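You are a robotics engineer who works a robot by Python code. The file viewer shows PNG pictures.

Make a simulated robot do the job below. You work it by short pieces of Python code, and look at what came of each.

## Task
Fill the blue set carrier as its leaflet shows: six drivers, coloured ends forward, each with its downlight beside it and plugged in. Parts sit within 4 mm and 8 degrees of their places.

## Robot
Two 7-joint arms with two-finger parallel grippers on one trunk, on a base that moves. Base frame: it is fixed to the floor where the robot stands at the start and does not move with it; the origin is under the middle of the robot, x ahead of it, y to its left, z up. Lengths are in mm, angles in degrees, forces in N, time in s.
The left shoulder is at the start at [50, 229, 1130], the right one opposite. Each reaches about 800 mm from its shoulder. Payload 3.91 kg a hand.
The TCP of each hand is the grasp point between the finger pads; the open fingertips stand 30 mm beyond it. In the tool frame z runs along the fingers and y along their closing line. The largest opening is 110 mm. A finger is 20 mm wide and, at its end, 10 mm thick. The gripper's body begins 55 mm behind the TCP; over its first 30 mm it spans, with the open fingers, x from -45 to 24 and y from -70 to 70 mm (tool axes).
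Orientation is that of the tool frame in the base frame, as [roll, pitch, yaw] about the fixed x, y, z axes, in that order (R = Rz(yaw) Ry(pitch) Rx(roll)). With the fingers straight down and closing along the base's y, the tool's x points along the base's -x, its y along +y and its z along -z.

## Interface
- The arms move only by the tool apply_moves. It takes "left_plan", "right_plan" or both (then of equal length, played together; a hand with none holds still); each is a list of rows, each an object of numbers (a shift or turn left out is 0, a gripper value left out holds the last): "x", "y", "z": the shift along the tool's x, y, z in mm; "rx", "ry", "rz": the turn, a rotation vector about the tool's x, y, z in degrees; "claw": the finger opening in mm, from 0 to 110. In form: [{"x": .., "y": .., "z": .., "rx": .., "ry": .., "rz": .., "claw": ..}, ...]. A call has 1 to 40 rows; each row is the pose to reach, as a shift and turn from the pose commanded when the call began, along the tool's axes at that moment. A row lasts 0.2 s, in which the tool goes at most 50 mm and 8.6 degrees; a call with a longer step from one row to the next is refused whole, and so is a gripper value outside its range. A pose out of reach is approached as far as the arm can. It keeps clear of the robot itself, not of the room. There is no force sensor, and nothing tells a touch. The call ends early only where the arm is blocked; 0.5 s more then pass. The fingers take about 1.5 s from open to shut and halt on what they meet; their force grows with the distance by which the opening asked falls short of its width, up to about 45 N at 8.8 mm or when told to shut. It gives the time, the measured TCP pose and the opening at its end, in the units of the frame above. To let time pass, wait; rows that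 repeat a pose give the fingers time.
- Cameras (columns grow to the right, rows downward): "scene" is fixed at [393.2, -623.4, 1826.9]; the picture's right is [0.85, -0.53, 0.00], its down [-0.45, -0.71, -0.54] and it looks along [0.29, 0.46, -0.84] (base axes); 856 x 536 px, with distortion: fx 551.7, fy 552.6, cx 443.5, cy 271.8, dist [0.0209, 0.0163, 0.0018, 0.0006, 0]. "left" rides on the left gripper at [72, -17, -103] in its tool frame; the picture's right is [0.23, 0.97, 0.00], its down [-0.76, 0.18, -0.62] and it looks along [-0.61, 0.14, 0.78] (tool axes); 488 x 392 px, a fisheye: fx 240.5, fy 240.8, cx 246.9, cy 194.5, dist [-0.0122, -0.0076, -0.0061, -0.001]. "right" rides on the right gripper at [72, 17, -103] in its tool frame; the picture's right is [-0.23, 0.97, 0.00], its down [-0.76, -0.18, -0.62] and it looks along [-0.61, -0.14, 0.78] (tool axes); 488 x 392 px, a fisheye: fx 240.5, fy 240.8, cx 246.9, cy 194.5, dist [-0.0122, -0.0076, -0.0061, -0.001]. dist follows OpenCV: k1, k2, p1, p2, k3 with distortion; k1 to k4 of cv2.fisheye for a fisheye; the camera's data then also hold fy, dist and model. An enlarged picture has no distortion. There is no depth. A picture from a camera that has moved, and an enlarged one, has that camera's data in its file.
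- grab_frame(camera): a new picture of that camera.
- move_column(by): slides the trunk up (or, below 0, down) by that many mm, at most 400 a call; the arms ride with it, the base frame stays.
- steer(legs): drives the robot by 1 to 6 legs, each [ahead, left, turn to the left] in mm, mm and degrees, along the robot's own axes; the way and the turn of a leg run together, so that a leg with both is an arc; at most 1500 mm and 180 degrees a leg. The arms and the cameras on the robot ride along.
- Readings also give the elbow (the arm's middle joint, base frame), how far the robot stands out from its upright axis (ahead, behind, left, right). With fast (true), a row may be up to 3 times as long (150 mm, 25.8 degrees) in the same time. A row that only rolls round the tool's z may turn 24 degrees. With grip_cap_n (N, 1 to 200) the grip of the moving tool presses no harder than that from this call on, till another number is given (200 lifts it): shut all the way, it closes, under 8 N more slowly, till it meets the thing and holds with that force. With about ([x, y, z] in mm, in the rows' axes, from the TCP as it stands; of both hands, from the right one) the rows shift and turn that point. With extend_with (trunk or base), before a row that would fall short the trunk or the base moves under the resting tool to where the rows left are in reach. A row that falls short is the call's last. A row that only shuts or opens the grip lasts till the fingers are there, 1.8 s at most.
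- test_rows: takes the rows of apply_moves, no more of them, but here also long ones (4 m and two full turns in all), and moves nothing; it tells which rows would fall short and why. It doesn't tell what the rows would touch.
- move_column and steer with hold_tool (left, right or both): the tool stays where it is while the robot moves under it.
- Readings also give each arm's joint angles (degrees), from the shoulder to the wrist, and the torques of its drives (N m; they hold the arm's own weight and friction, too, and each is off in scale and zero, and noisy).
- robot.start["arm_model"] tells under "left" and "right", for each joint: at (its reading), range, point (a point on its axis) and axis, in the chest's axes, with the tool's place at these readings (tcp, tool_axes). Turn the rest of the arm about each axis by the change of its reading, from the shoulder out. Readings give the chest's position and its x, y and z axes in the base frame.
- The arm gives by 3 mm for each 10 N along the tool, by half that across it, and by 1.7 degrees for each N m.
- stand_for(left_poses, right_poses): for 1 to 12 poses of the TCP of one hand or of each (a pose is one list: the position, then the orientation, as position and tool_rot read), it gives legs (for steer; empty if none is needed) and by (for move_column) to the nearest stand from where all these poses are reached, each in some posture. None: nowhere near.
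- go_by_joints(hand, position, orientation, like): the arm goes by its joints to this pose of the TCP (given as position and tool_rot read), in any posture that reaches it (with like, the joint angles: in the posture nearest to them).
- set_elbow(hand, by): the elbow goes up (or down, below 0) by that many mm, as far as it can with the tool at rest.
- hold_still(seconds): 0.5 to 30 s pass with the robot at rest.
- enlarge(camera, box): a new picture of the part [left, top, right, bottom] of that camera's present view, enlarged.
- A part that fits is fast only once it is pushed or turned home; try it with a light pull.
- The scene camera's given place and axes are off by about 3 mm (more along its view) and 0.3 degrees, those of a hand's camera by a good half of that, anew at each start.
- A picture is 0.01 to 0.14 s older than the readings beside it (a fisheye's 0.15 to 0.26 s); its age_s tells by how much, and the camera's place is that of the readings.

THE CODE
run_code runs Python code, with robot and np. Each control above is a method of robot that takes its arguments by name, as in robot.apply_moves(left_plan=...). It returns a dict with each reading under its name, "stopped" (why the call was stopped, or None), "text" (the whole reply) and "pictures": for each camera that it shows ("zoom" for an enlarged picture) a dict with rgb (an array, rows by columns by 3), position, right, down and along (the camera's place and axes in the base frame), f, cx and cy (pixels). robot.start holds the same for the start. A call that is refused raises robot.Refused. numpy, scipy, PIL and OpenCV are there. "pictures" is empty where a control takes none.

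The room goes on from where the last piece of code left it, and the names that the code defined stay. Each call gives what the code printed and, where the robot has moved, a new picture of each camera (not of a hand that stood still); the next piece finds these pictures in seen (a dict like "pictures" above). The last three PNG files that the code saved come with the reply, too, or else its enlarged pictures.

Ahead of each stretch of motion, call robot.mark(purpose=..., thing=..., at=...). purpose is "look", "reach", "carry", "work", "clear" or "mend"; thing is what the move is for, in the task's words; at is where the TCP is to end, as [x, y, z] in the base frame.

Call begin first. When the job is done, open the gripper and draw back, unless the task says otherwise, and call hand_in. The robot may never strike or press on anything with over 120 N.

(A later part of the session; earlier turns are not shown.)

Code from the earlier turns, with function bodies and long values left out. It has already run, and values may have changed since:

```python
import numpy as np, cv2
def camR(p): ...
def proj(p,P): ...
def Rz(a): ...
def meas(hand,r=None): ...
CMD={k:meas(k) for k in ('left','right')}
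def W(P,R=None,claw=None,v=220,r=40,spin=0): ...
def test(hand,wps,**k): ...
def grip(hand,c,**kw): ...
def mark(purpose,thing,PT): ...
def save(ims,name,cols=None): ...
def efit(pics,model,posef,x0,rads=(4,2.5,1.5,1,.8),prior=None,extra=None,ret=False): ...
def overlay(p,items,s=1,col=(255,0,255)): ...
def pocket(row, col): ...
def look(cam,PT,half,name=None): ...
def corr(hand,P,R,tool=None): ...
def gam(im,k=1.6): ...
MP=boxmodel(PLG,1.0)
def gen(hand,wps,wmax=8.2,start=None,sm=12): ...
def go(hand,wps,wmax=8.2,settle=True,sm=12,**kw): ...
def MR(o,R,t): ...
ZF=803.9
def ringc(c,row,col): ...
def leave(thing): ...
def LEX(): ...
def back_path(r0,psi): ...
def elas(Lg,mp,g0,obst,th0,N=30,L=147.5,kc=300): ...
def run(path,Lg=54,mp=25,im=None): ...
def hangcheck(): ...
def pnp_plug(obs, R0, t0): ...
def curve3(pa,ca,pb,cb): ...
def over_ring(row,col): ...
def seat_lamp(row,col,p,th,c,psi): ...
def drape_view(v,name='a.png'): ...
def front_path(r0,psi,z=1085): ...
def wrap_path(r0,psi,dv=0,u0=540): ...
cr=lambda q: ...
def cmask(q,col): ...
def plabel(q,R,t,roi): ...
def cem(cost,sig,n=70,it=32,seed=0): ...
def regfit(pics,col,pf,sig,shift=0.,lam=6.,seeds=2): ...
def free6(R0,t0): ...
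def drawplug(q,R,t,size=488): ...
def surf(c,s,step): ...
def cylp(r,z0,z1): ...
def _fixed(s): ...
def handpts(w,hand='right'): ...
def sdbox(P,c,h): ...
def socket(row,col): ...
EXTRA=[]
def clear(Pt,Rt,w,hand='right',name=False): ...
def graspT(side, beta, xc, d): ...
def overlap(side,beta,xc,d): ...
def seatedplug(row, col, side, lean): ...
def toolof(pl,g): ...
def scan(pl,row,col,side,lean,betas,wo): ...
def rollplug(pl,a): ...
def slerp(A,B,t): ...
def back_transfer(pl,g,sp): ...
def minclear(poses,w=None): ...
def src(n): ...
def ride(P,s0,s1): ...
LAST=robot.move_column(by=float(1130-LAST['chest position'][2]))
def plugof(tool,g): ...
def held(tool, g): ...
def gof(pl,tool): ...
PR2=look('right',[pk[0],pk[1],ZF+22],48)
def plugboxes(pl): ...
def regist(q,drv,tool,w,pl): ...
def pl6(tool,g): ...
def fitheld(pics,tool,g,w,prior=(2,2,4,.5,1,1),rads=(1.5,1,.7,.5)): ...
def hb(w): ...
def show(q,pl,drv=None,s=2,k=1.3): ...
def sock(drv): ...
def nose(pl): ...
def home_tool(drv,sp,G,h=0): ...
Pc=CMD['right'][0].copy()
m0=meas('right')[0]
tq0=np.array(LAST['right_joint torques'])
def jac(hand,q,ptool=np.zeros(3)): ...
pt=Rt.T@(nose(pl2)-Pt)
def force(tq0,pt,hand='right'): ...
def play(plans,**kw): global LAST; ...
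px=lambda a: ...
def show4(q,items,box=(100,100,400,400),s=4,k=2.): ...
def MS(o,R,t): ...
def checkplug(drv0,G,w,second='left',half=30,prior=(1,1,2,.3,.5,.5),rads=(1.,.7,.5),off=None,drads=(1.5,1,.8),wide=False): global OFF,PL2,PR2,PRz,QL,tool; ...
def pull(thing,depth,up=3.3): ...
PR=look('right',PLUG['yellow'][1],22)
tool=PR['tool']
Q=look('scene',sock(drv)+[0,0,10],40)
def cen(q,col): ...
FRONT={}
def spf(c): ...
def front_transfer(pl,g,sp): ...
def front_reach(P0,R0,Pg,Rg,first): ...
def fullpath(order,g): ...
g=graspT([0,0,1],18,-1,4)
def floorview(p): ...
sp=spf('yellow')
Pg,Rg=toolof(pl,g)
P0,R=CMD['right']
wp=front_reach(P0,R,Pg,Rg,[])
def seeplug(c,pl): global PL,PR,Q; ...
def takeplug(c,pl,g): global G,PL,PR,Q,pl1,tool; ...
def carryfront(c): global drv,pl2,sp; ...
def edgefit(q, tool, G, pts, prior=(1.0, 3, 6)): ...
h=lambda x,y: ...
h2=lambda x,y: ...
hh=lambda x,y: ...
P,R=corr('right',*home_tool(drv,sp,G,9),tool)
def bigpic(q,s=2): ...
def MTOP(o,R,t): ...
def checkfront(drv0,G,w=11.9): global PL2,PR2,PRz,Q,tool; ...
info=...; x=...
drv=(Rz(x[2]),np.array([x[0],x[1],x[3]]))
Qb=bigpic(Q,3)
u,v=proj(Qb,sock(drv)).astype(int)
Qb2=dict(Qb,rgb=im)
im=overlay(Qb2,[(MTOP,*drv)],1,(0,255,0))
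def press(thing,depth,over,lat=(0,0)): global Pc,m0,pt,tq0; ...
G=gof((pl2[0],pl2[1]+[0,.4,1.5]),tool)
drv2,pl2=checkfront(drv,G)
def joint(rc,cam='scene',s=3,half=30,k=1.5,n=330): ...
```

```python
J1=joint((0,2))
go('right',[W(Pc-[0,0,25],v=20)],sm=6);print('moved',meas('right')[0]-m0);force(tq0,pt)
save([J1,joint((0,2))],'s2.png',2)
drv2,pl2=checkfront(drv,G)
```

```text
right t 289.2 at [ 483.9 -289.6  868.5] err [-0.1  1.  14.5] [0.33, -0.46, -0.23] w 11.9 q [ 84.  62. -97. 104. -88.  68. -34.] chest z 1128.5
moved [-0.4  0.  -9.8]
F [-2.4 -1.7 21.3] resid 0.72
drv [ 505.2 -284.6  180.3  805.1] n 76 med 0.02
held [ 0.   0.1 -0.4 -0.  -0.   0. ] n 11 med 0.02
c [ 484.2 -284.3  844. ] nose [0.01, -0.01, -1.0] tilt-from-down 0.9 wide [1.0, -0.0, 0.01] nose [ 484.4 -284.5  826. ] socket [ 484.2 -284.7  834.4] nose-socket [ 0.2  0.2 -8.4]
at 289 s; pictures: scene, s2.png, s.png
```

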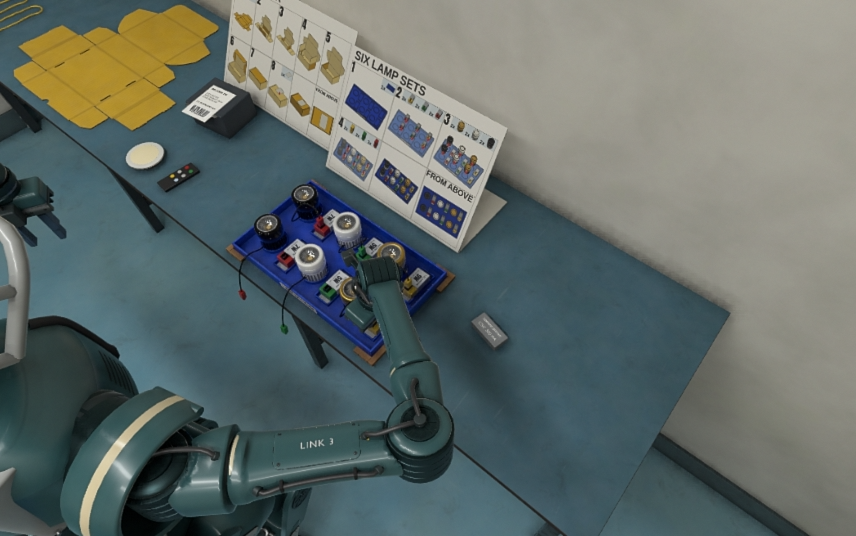

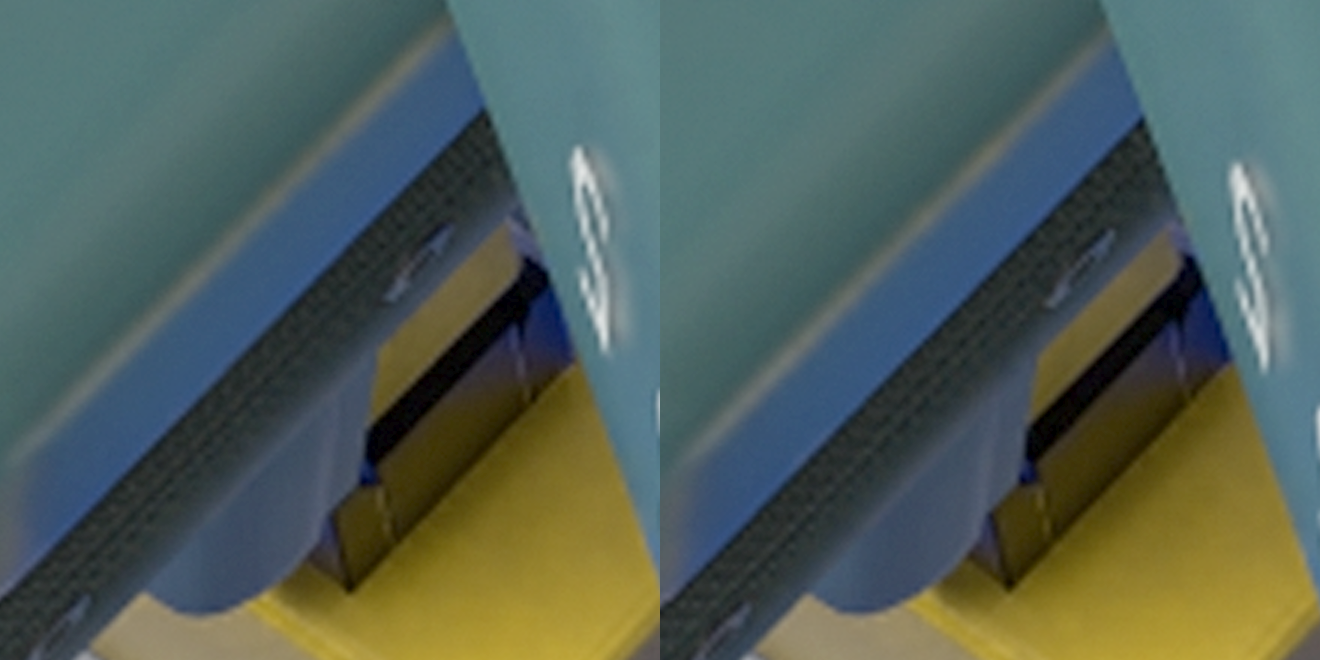

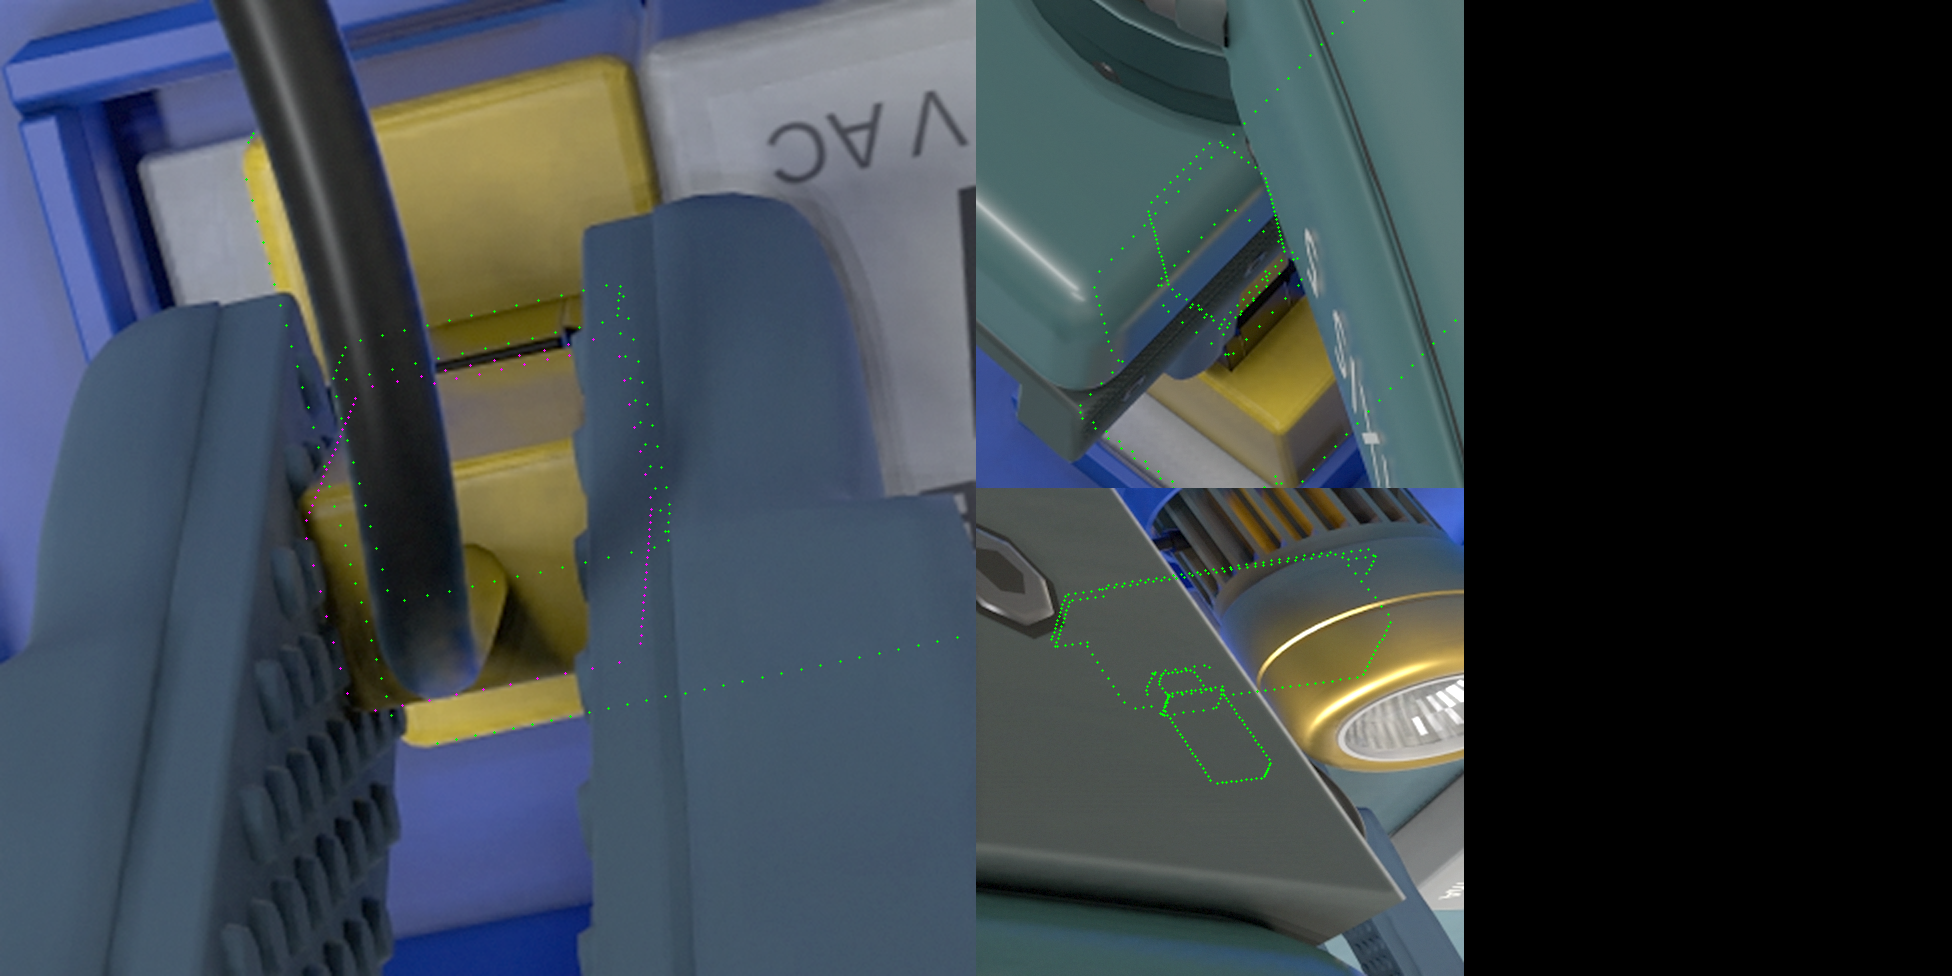

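```python
pull('yellow plug',9.5,3.6)
save([J1,joint((0,2))],'s2.png',2)
drv3,pl3=checkfront((drv2[0],drv2[1]+[0,0,2.5]),G)
def nextfront(c,depth,gg=(20,-1,4)):
    global g,wp,P0,R,Pg,Rg
    g=graspT([0,0,1],*gg);R=CMD['right'][1];P0=Pc-[0,0,depth];sp=spf(c);pl=FRONT[c];Pg,Rg=toolof(pl,g)
    start=[W(P0,R,0,v=25),W(P0,R,21)];Ppre=Pg-Rg[:,2]*36
    wp=[W(P0+[0,-10,32],None,23,v=120),W(P0+[-15,-8,66],slerp(R,Rg,.1),26),W([385,.45*Pg[1]+.55*P0[1],925],slerp(R,Rg,.55),26),W([Pg[0]-14,Pg[1],860],Rg,26),W(Ppre,Rg,26,v=160)]
    ps=gen('right',start+wp);print([(float(a),b) for a,b in [clear(p,r_,max(c_,11.9),name=True) for p,r_,c_ in ps]]);test('right',start+wp)
    Ph,Rh=toolof(seatedplug(*sp['rc'],sp['side'],sp['lean']),g)
    test('right',start+wp+[W(Pg,Rg,v=60)]+front_transfer(pl,g,sp)+[W(Ph-[0,0,14],Rh)])
EXTRA[:]=[(np.array([470,-250,850]),np.array([25,28,36]))]
nextfront('green',9.3)
```

```text
right t 290.5 at [ 483.9 -289.9  872.4] err [-0.1  0.7 -0.7] [0.03, 0.23, -0.18] w 11.9 q [ 85.  62. -97. 104. -88.  70. -34.] chest z 1128.0
moved [-0.4 -0.3 -5.9]
F [ 0.3  2.6 -2.4] resid 0.08
drv [ 504.3 -286.7  179.3  804.9] n 75 med 0.11
held [-0.  -0.2  0.6  0.  -0.   0. ] n 11 med 0.02
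c [ 482.7 -285.2  847.9] nose [-0.0, -0.0, -1.0] tilt-from-down 0.2 wide [1.0, -0.0, -0.0] nose [ 482.7 -285.2  829.9] socket [ 483.3 -286.4  834.2] nose-socket [-0.6  1.2 -4.4]
[(-3.6, 'x0'), (-3.6, 'x0'), (-1.7, 'x0'), (4.0, 'x0'), (10.7, 'x0'), (18.3, 'x0'), (14.4, 'x0'), (12.5, 'x0'), (17.8, 'x0'), (31.0, 'x0'), (45.0, 'x0'), (56.1, 'tray'), (50.2, 'tray'), (48.1, 'table'), (36.5, 'table'), (19.9, 'table'), (16.7, 'table'), (17.8, 'table')]
18 rows: every row is in reach
37 rows: every row is in reach
at 291 s; pictures: scene, right, s2.png, s.png
```

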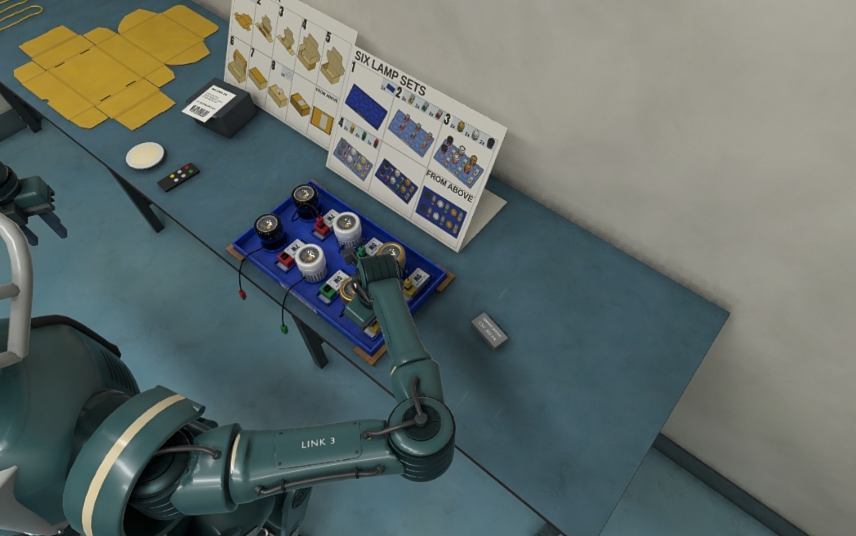

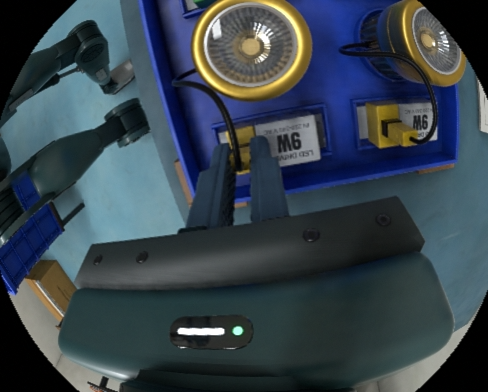

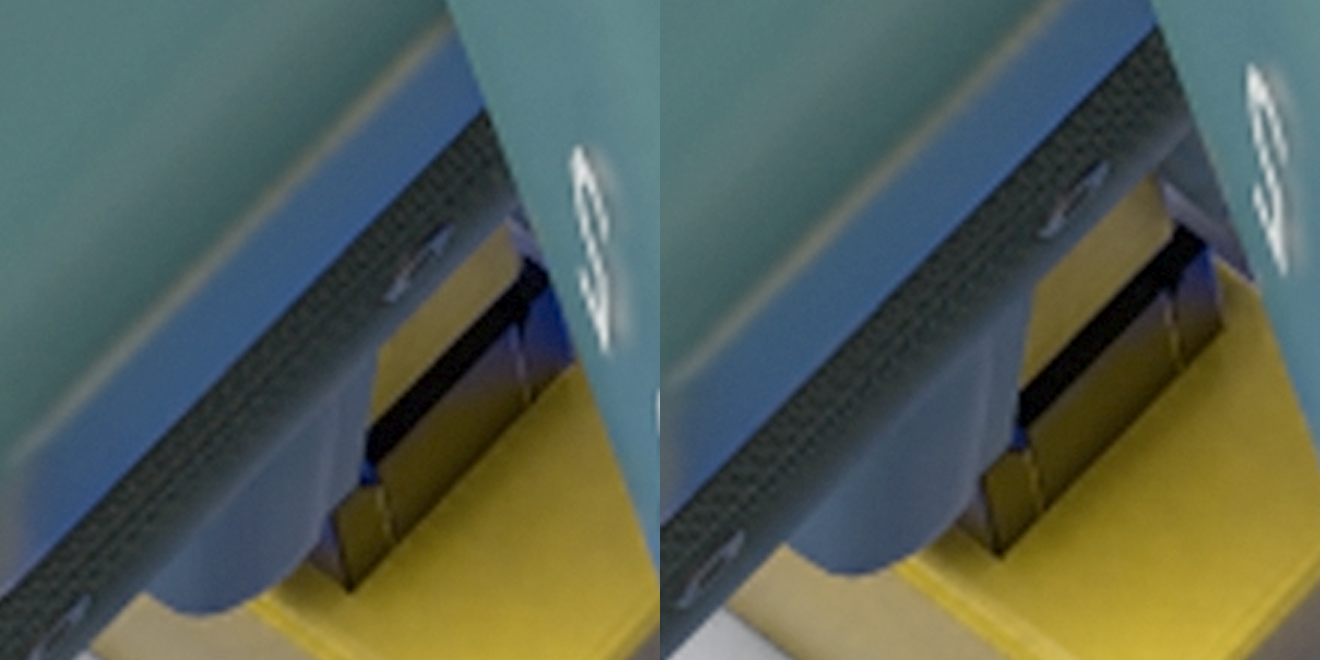

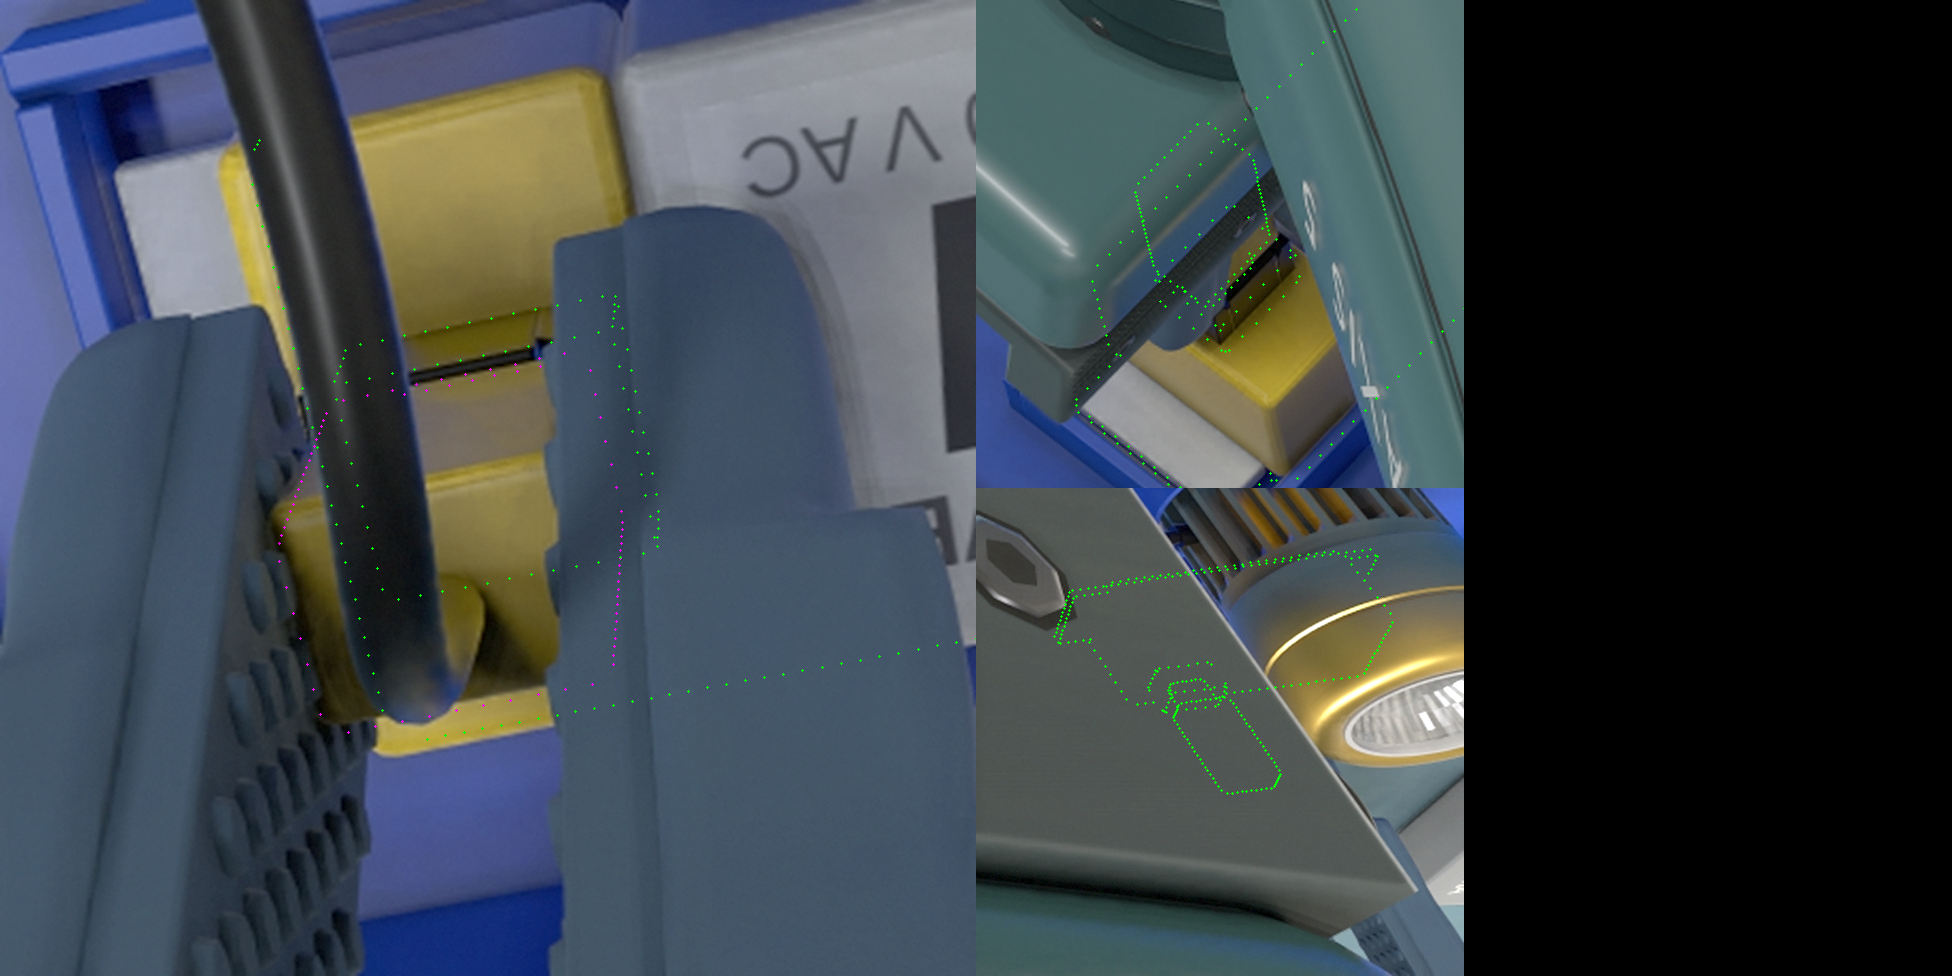

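```python
def release_and_reach(prev,c):
    mark('work',prev+' plug: set the driver back after the pull',P0)
    go('right',[W(P0,R,0,v=25)],settle=False,sm=0)
    mark('clear',prev+' plug',P0+[0,-10,32]);grip('right',21)
    mark('reach',c+' plug of the front '+dict(green='white',red='black')[c]+' downlight',Pg)
    go('right',wp);seeplug(c,FRONT[c])
release_and_reach('yellow','green')
save([joint((0,2)),joint((1,2)),joint((1,0))],'s2.png',3)
```

```text
right t 291.0 at [ 484.2 -289.6  869.8] err [0.2 1.  0.1] [0.03, 0.23, -0.18] w 11.9 q [ 85.  62. -97. 104. -88.  69. -34.] chest z 1128.1
right t 291.6 at [ 483.5 -290.9  868.7] err [-0.4 -0.3 -1. ] [-0.07, 0.23, -0.18] w 20.6 q [ 85.  62. -97. 104. -88.  69. -34.] chest z 1128.0
right t 295.5 at [ 371.  -100.1  787.5] err [ 0.6  0.8 -1.8] [0.11, 0.05, 0.1] w 25.4 q [  75.   25. -103.  110. -122.   77.  102.] chest z 1130.8
at 296 s; pictures: scene, right, s.png, s2.png
```

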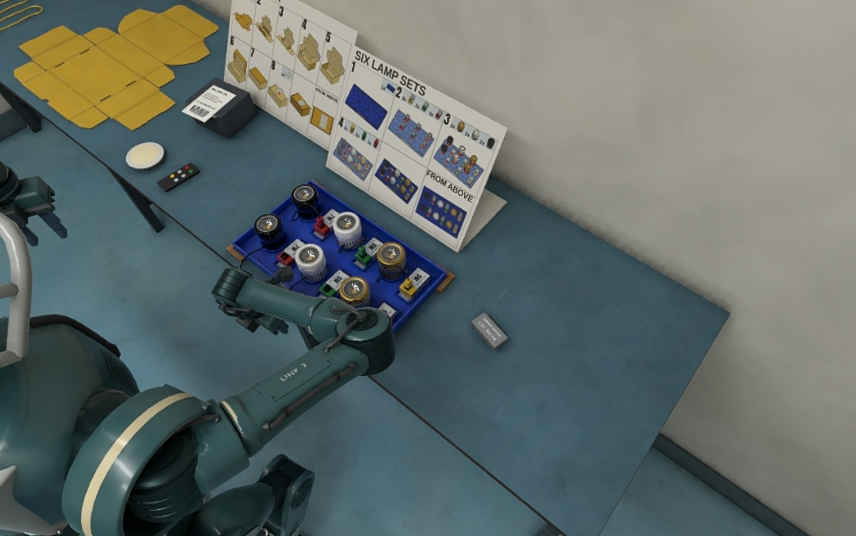

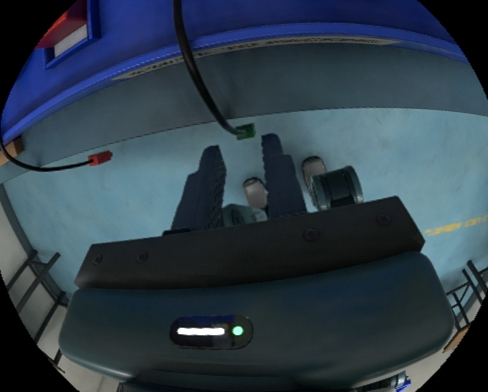

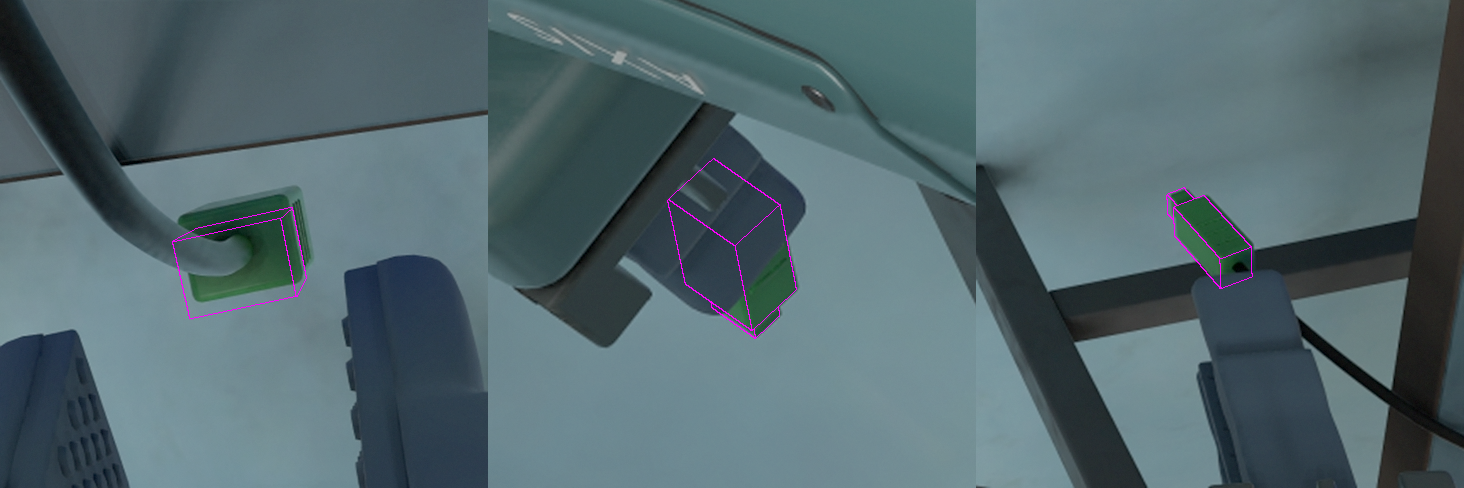

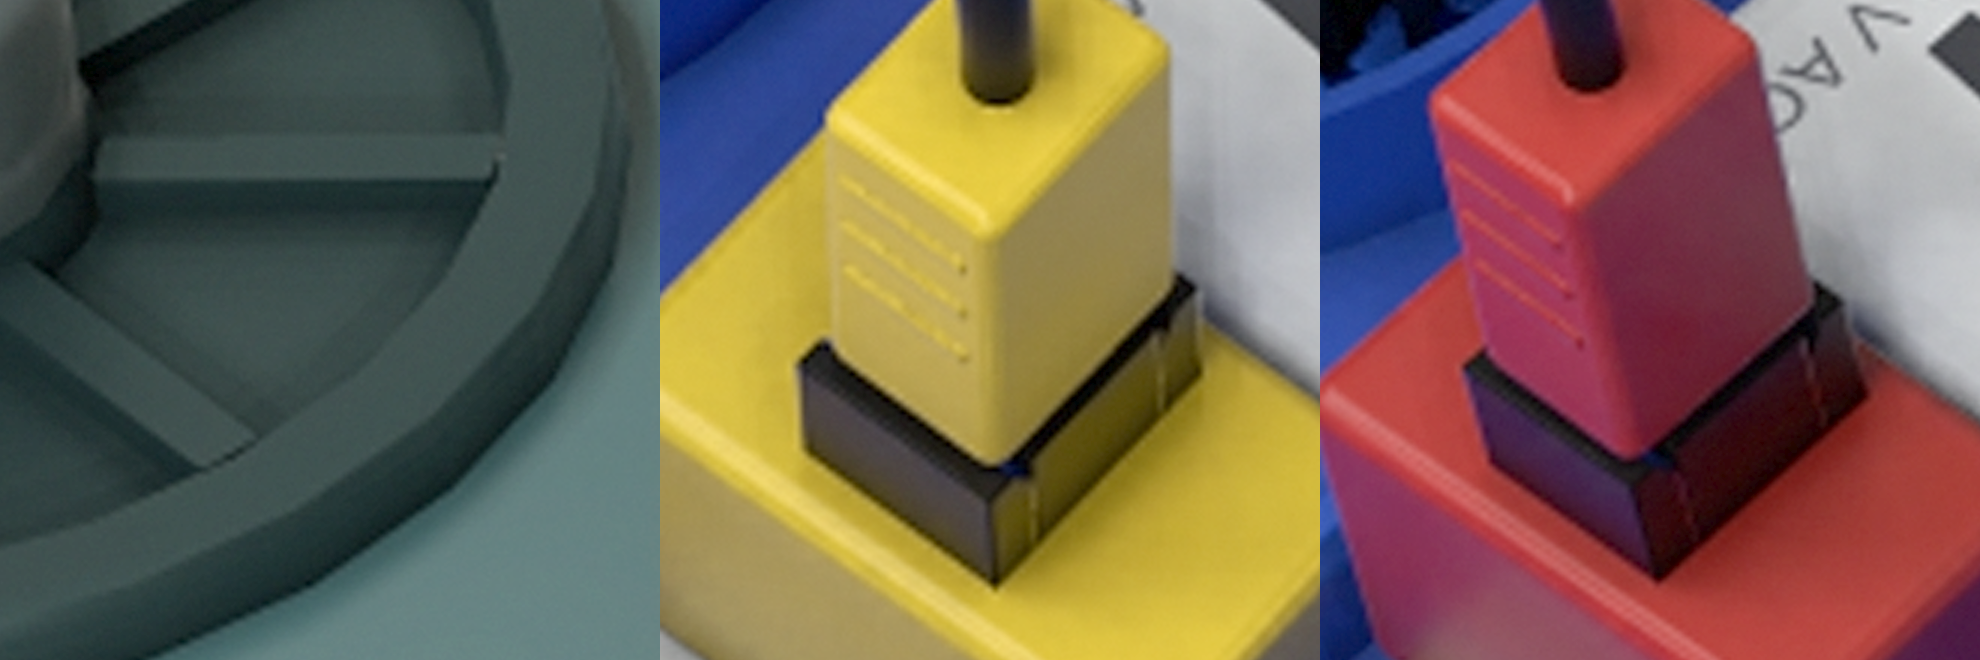

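```python
def shiftfit(q,c,pl):
    cR=camR(q);R_,t_,x,f,ts=regfit([q],c,lambda x:(pl[0],pl[1]+cR[:,:2]@x),[3,3],lam=1,seeds=1);print('shift',t_-pl[1]);return R_,t_
plg=shiftfit(PR,'green',FRONT['green']);plg=(plg[0],plg[1]+[0,0,.6])
save([drawplug(PR,*plg)],'s0.png',1)
takeplug('green',plg,g)
```

```text
shift [ 1.7 -0.8 -1. ]
(np.float64(12.0), 'table') [-0.3 -0.7  0.3]
right t 296.8 at [378.1 -99.3 753.9] err [-0.6  1.6  0. ] [-0.15, 0.21, 0.21] w 24.9 q [  72.   24. -106.  104. -124.   73.  100.] chest z 1131.5
right t 297.6 at [378.1 -99.2 753.8] err [-0.5  1.7 -0.1] [-0.15, 0.21, 0.21] w 12.0 q [  72.   24. -106.  104. -124.   73.  100.] chest z 1131.5
[-25.8   0.    9.9] [-25.4  -0.    8.9]
at 298 s; pictures: scene, right, s0.png, s.png
```

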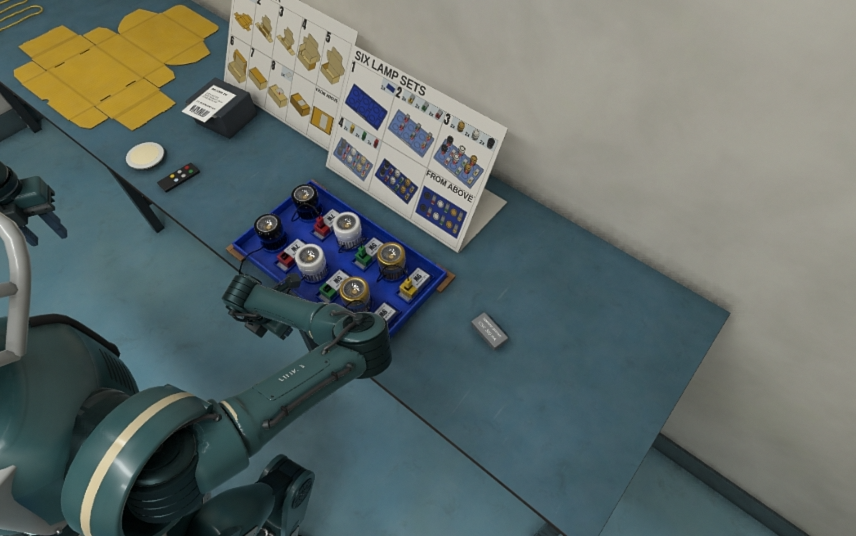

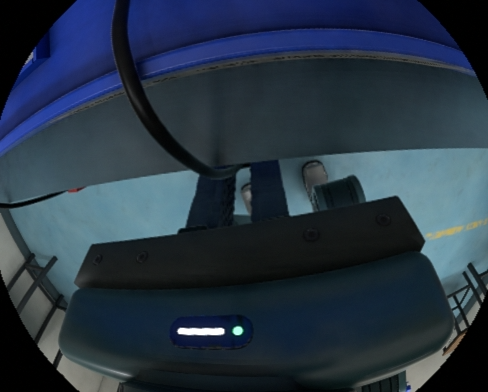

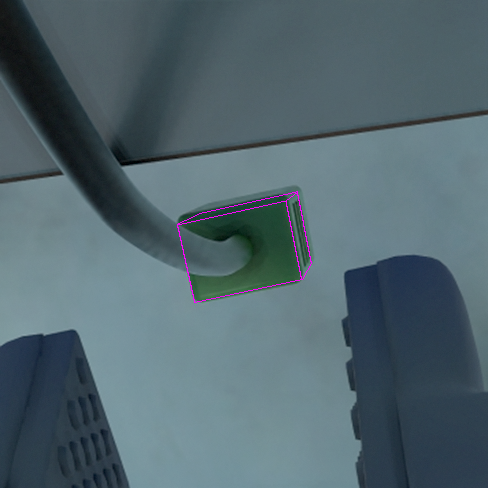

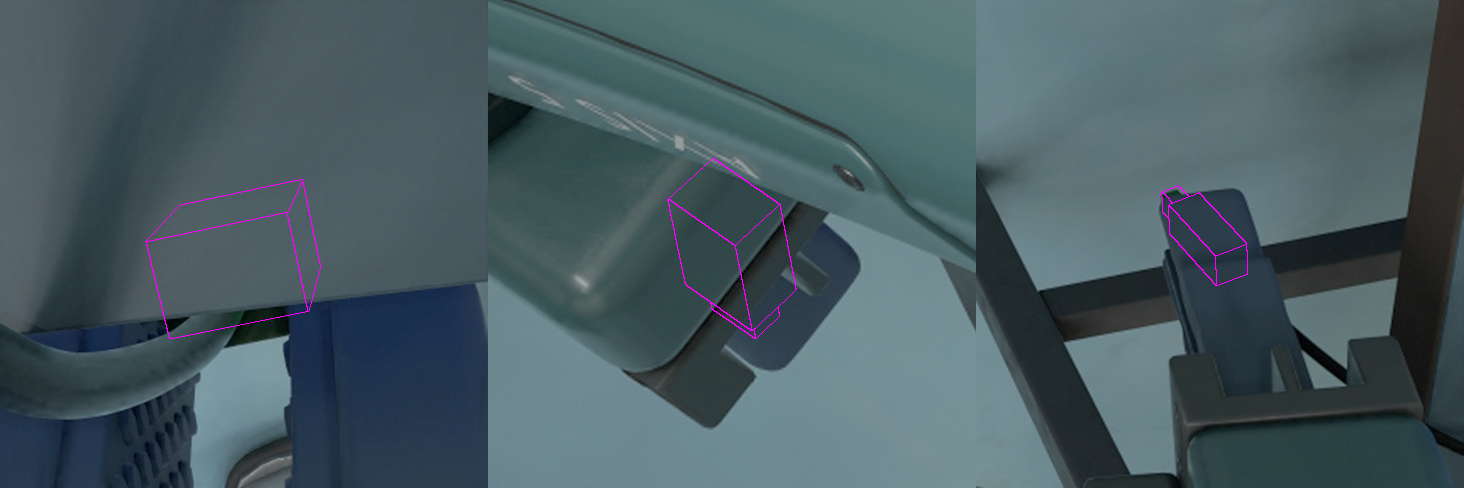

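```python
pl1=held(tool,G)([-1,-1.,4]);G=gof(pl1,tool);print(G[1],np.degrees(np.arccos(G[0][0,2])))
def carryfront(c):
    global sp,drv,pl2
    sp=spf(c);tr=front_transfer(pl1,G,sp);Ph,Rh=toolof(seatedplug(*sp['rc'],sp['side'],sp['lean']),G)
    ps=gen('right',tr);print(minclear(ps,11.9),clear(Ph,Rh,11.9,name=True));tx=test('right',tr);assert 'every row' in tx
    mark('carry',c+' plug into the front '+c+' driver',Ph)
    go('right',tr)
    pk=pocket(*sp['rc']);drv=(Rz(180),np.array([pk[0]+1,pk[1]+.5,ZF+.2]))
    drv,pl2=checkfront(drv,G)
carryfront('green')
save([show(PR2,pl2,drv)],'s2.png',1)
```

```text
[-25.4  -0.    7.1] 15.999999999999972
((np.float64(12.2), 'table'), 2, 16) (np.float64(5.4), 'sock01')
16 rows: every row is in reach
right t 301.3 at [ 482.4 -161.8  888.6] err [-0.3  0.9  0. ] [-0.2, 0.1, -0.07] w 12.0 q [ 86.  44. -96.  99. -88.  67. -21.] chest z 1130.8
drv [ 504.9 -155.4  179.9  804.4] n 95 med 0.04
held [ 0.  -0.1 -1.3  0.  -0.  -0. ] n 12 med 0.03
c [ 483.2 -155.4  863. ] nose [-0.0, -0.03, -1.0] tilt-from-down 1.5 wide [1.0, 0.0, -0.0] nose [ 483.1 -155.9  845. ] socket [ 483.9 -155.4  833.7] nose-socket [-0.7 -0.4 11.3]
at 301 s; pictures: scene, right, s.png, s2.png
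```

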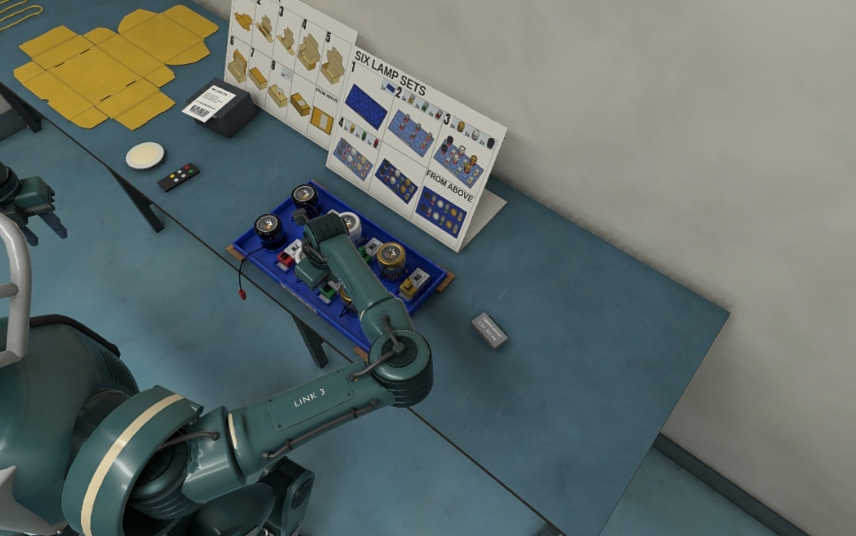

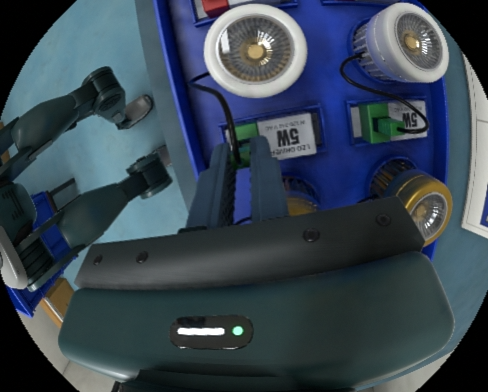

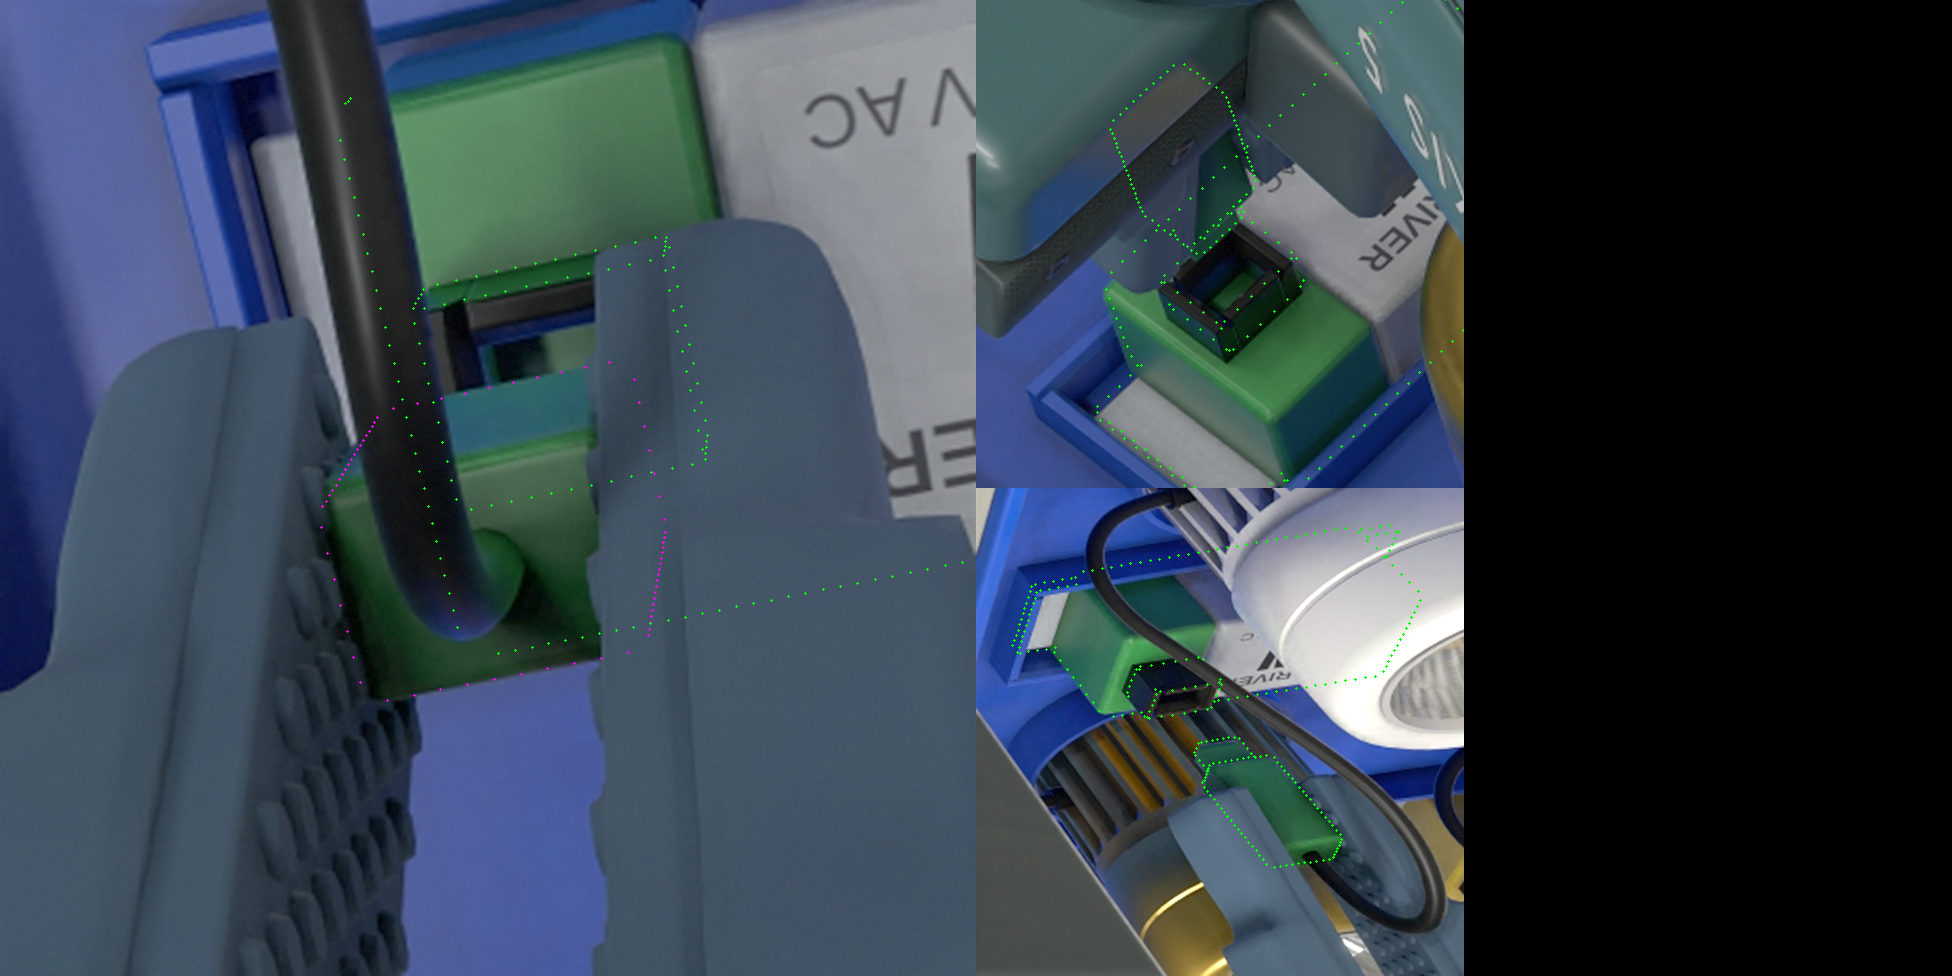

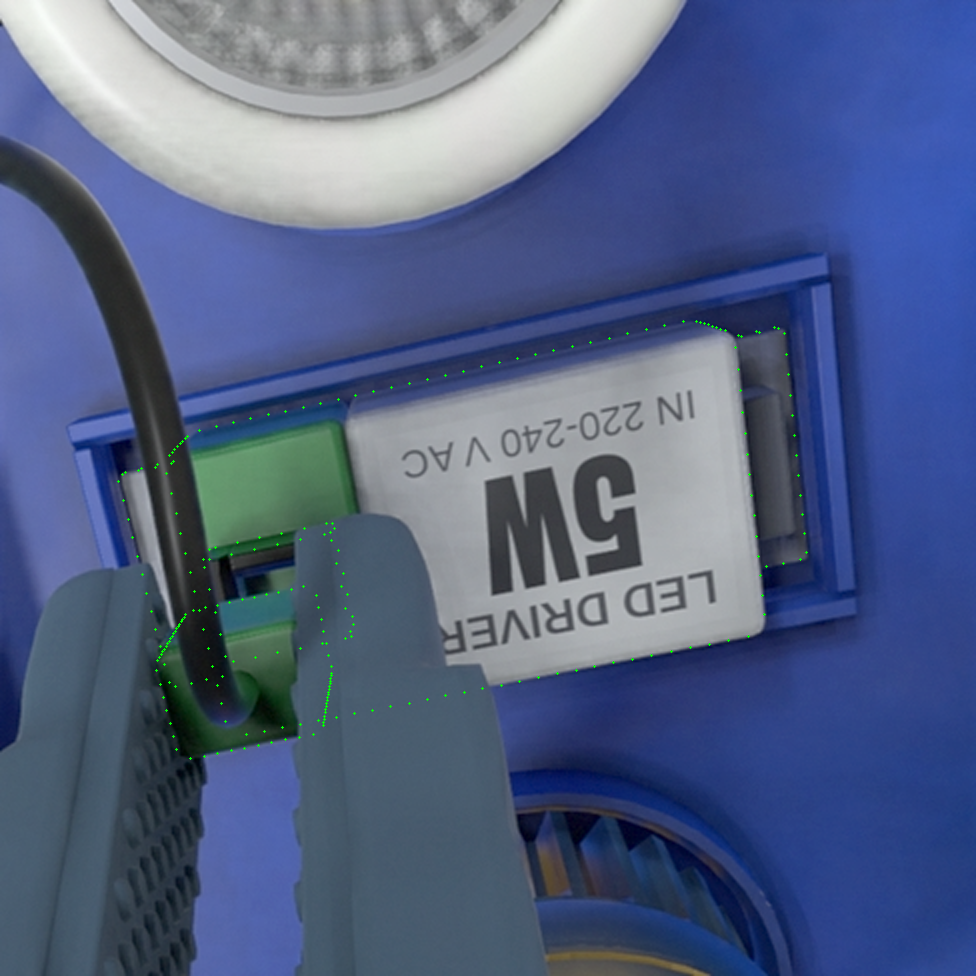

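```python
G=gof(pl2,tool)
drv,pl2=checkplug(drv,G,12.,drads=(.8,.6),prior=(1.5,1,2,.3,.5,.5));G=gof(pl2,tool)
P,R=corr('right',*home_tool(drv,sp,G,8.7),tool);print(P-CMD['right'][0])
go('right',[W(P,R,v=40)])
drv,pl2=checkplug(drv,G,12.,drads=(1.2,.8,.6),off=OFF)
```

```text
drv [ 505.1 -155.7  179.9  803.5] n 117 med 0.06
regist [-0.4  0.6] n 96 med 0.22
held [ 0.2 -0.1 -0.9  0.5 -0.1 -0. ] n 56 med 0.08
c [ 483.7 -155.5  862.8] nose [-0.0, -0.04, -1.0] tilt-from-down 2.3 wide [1.0, 0.0, -0.0] nose [ 483.7 -156.2  844.8] socket [ 484.1 -155.7  832.8] nose-socket [-0.4 -0.6 12. ]
[  0.4  -1.2 -10.6]
right t 302.4 at [ 482.5 -163.3  878.2] err [-0.5  0.6  0.3] [-0.04, 0.05, 0.17] w 12.0 q [ 85.  45. -96.  99. -89.  64. -22.] chest z 1130.8
drv [ 503.9 -155.3  179.8  804.5] n 118 med 0.06
regist [-0.2 -0.7] n 98 med 0.21
held [ 0.  -0.4 -1.9  0.1 -0.   0. ] n 59 med 0.11
c [ 483.1 -155.7  853.4] nose [0.0, -0.03, -1.0] tilt-from-down 1.8 wide [1.0, -0.0, 0.0] nose [ 483.2 -156.3  835.4] socket [ 482.9 -155.3  833.8] nose-socket [ 0.2 -1.   1.6]
at 302 s; pictures: scene, right, s.png
```

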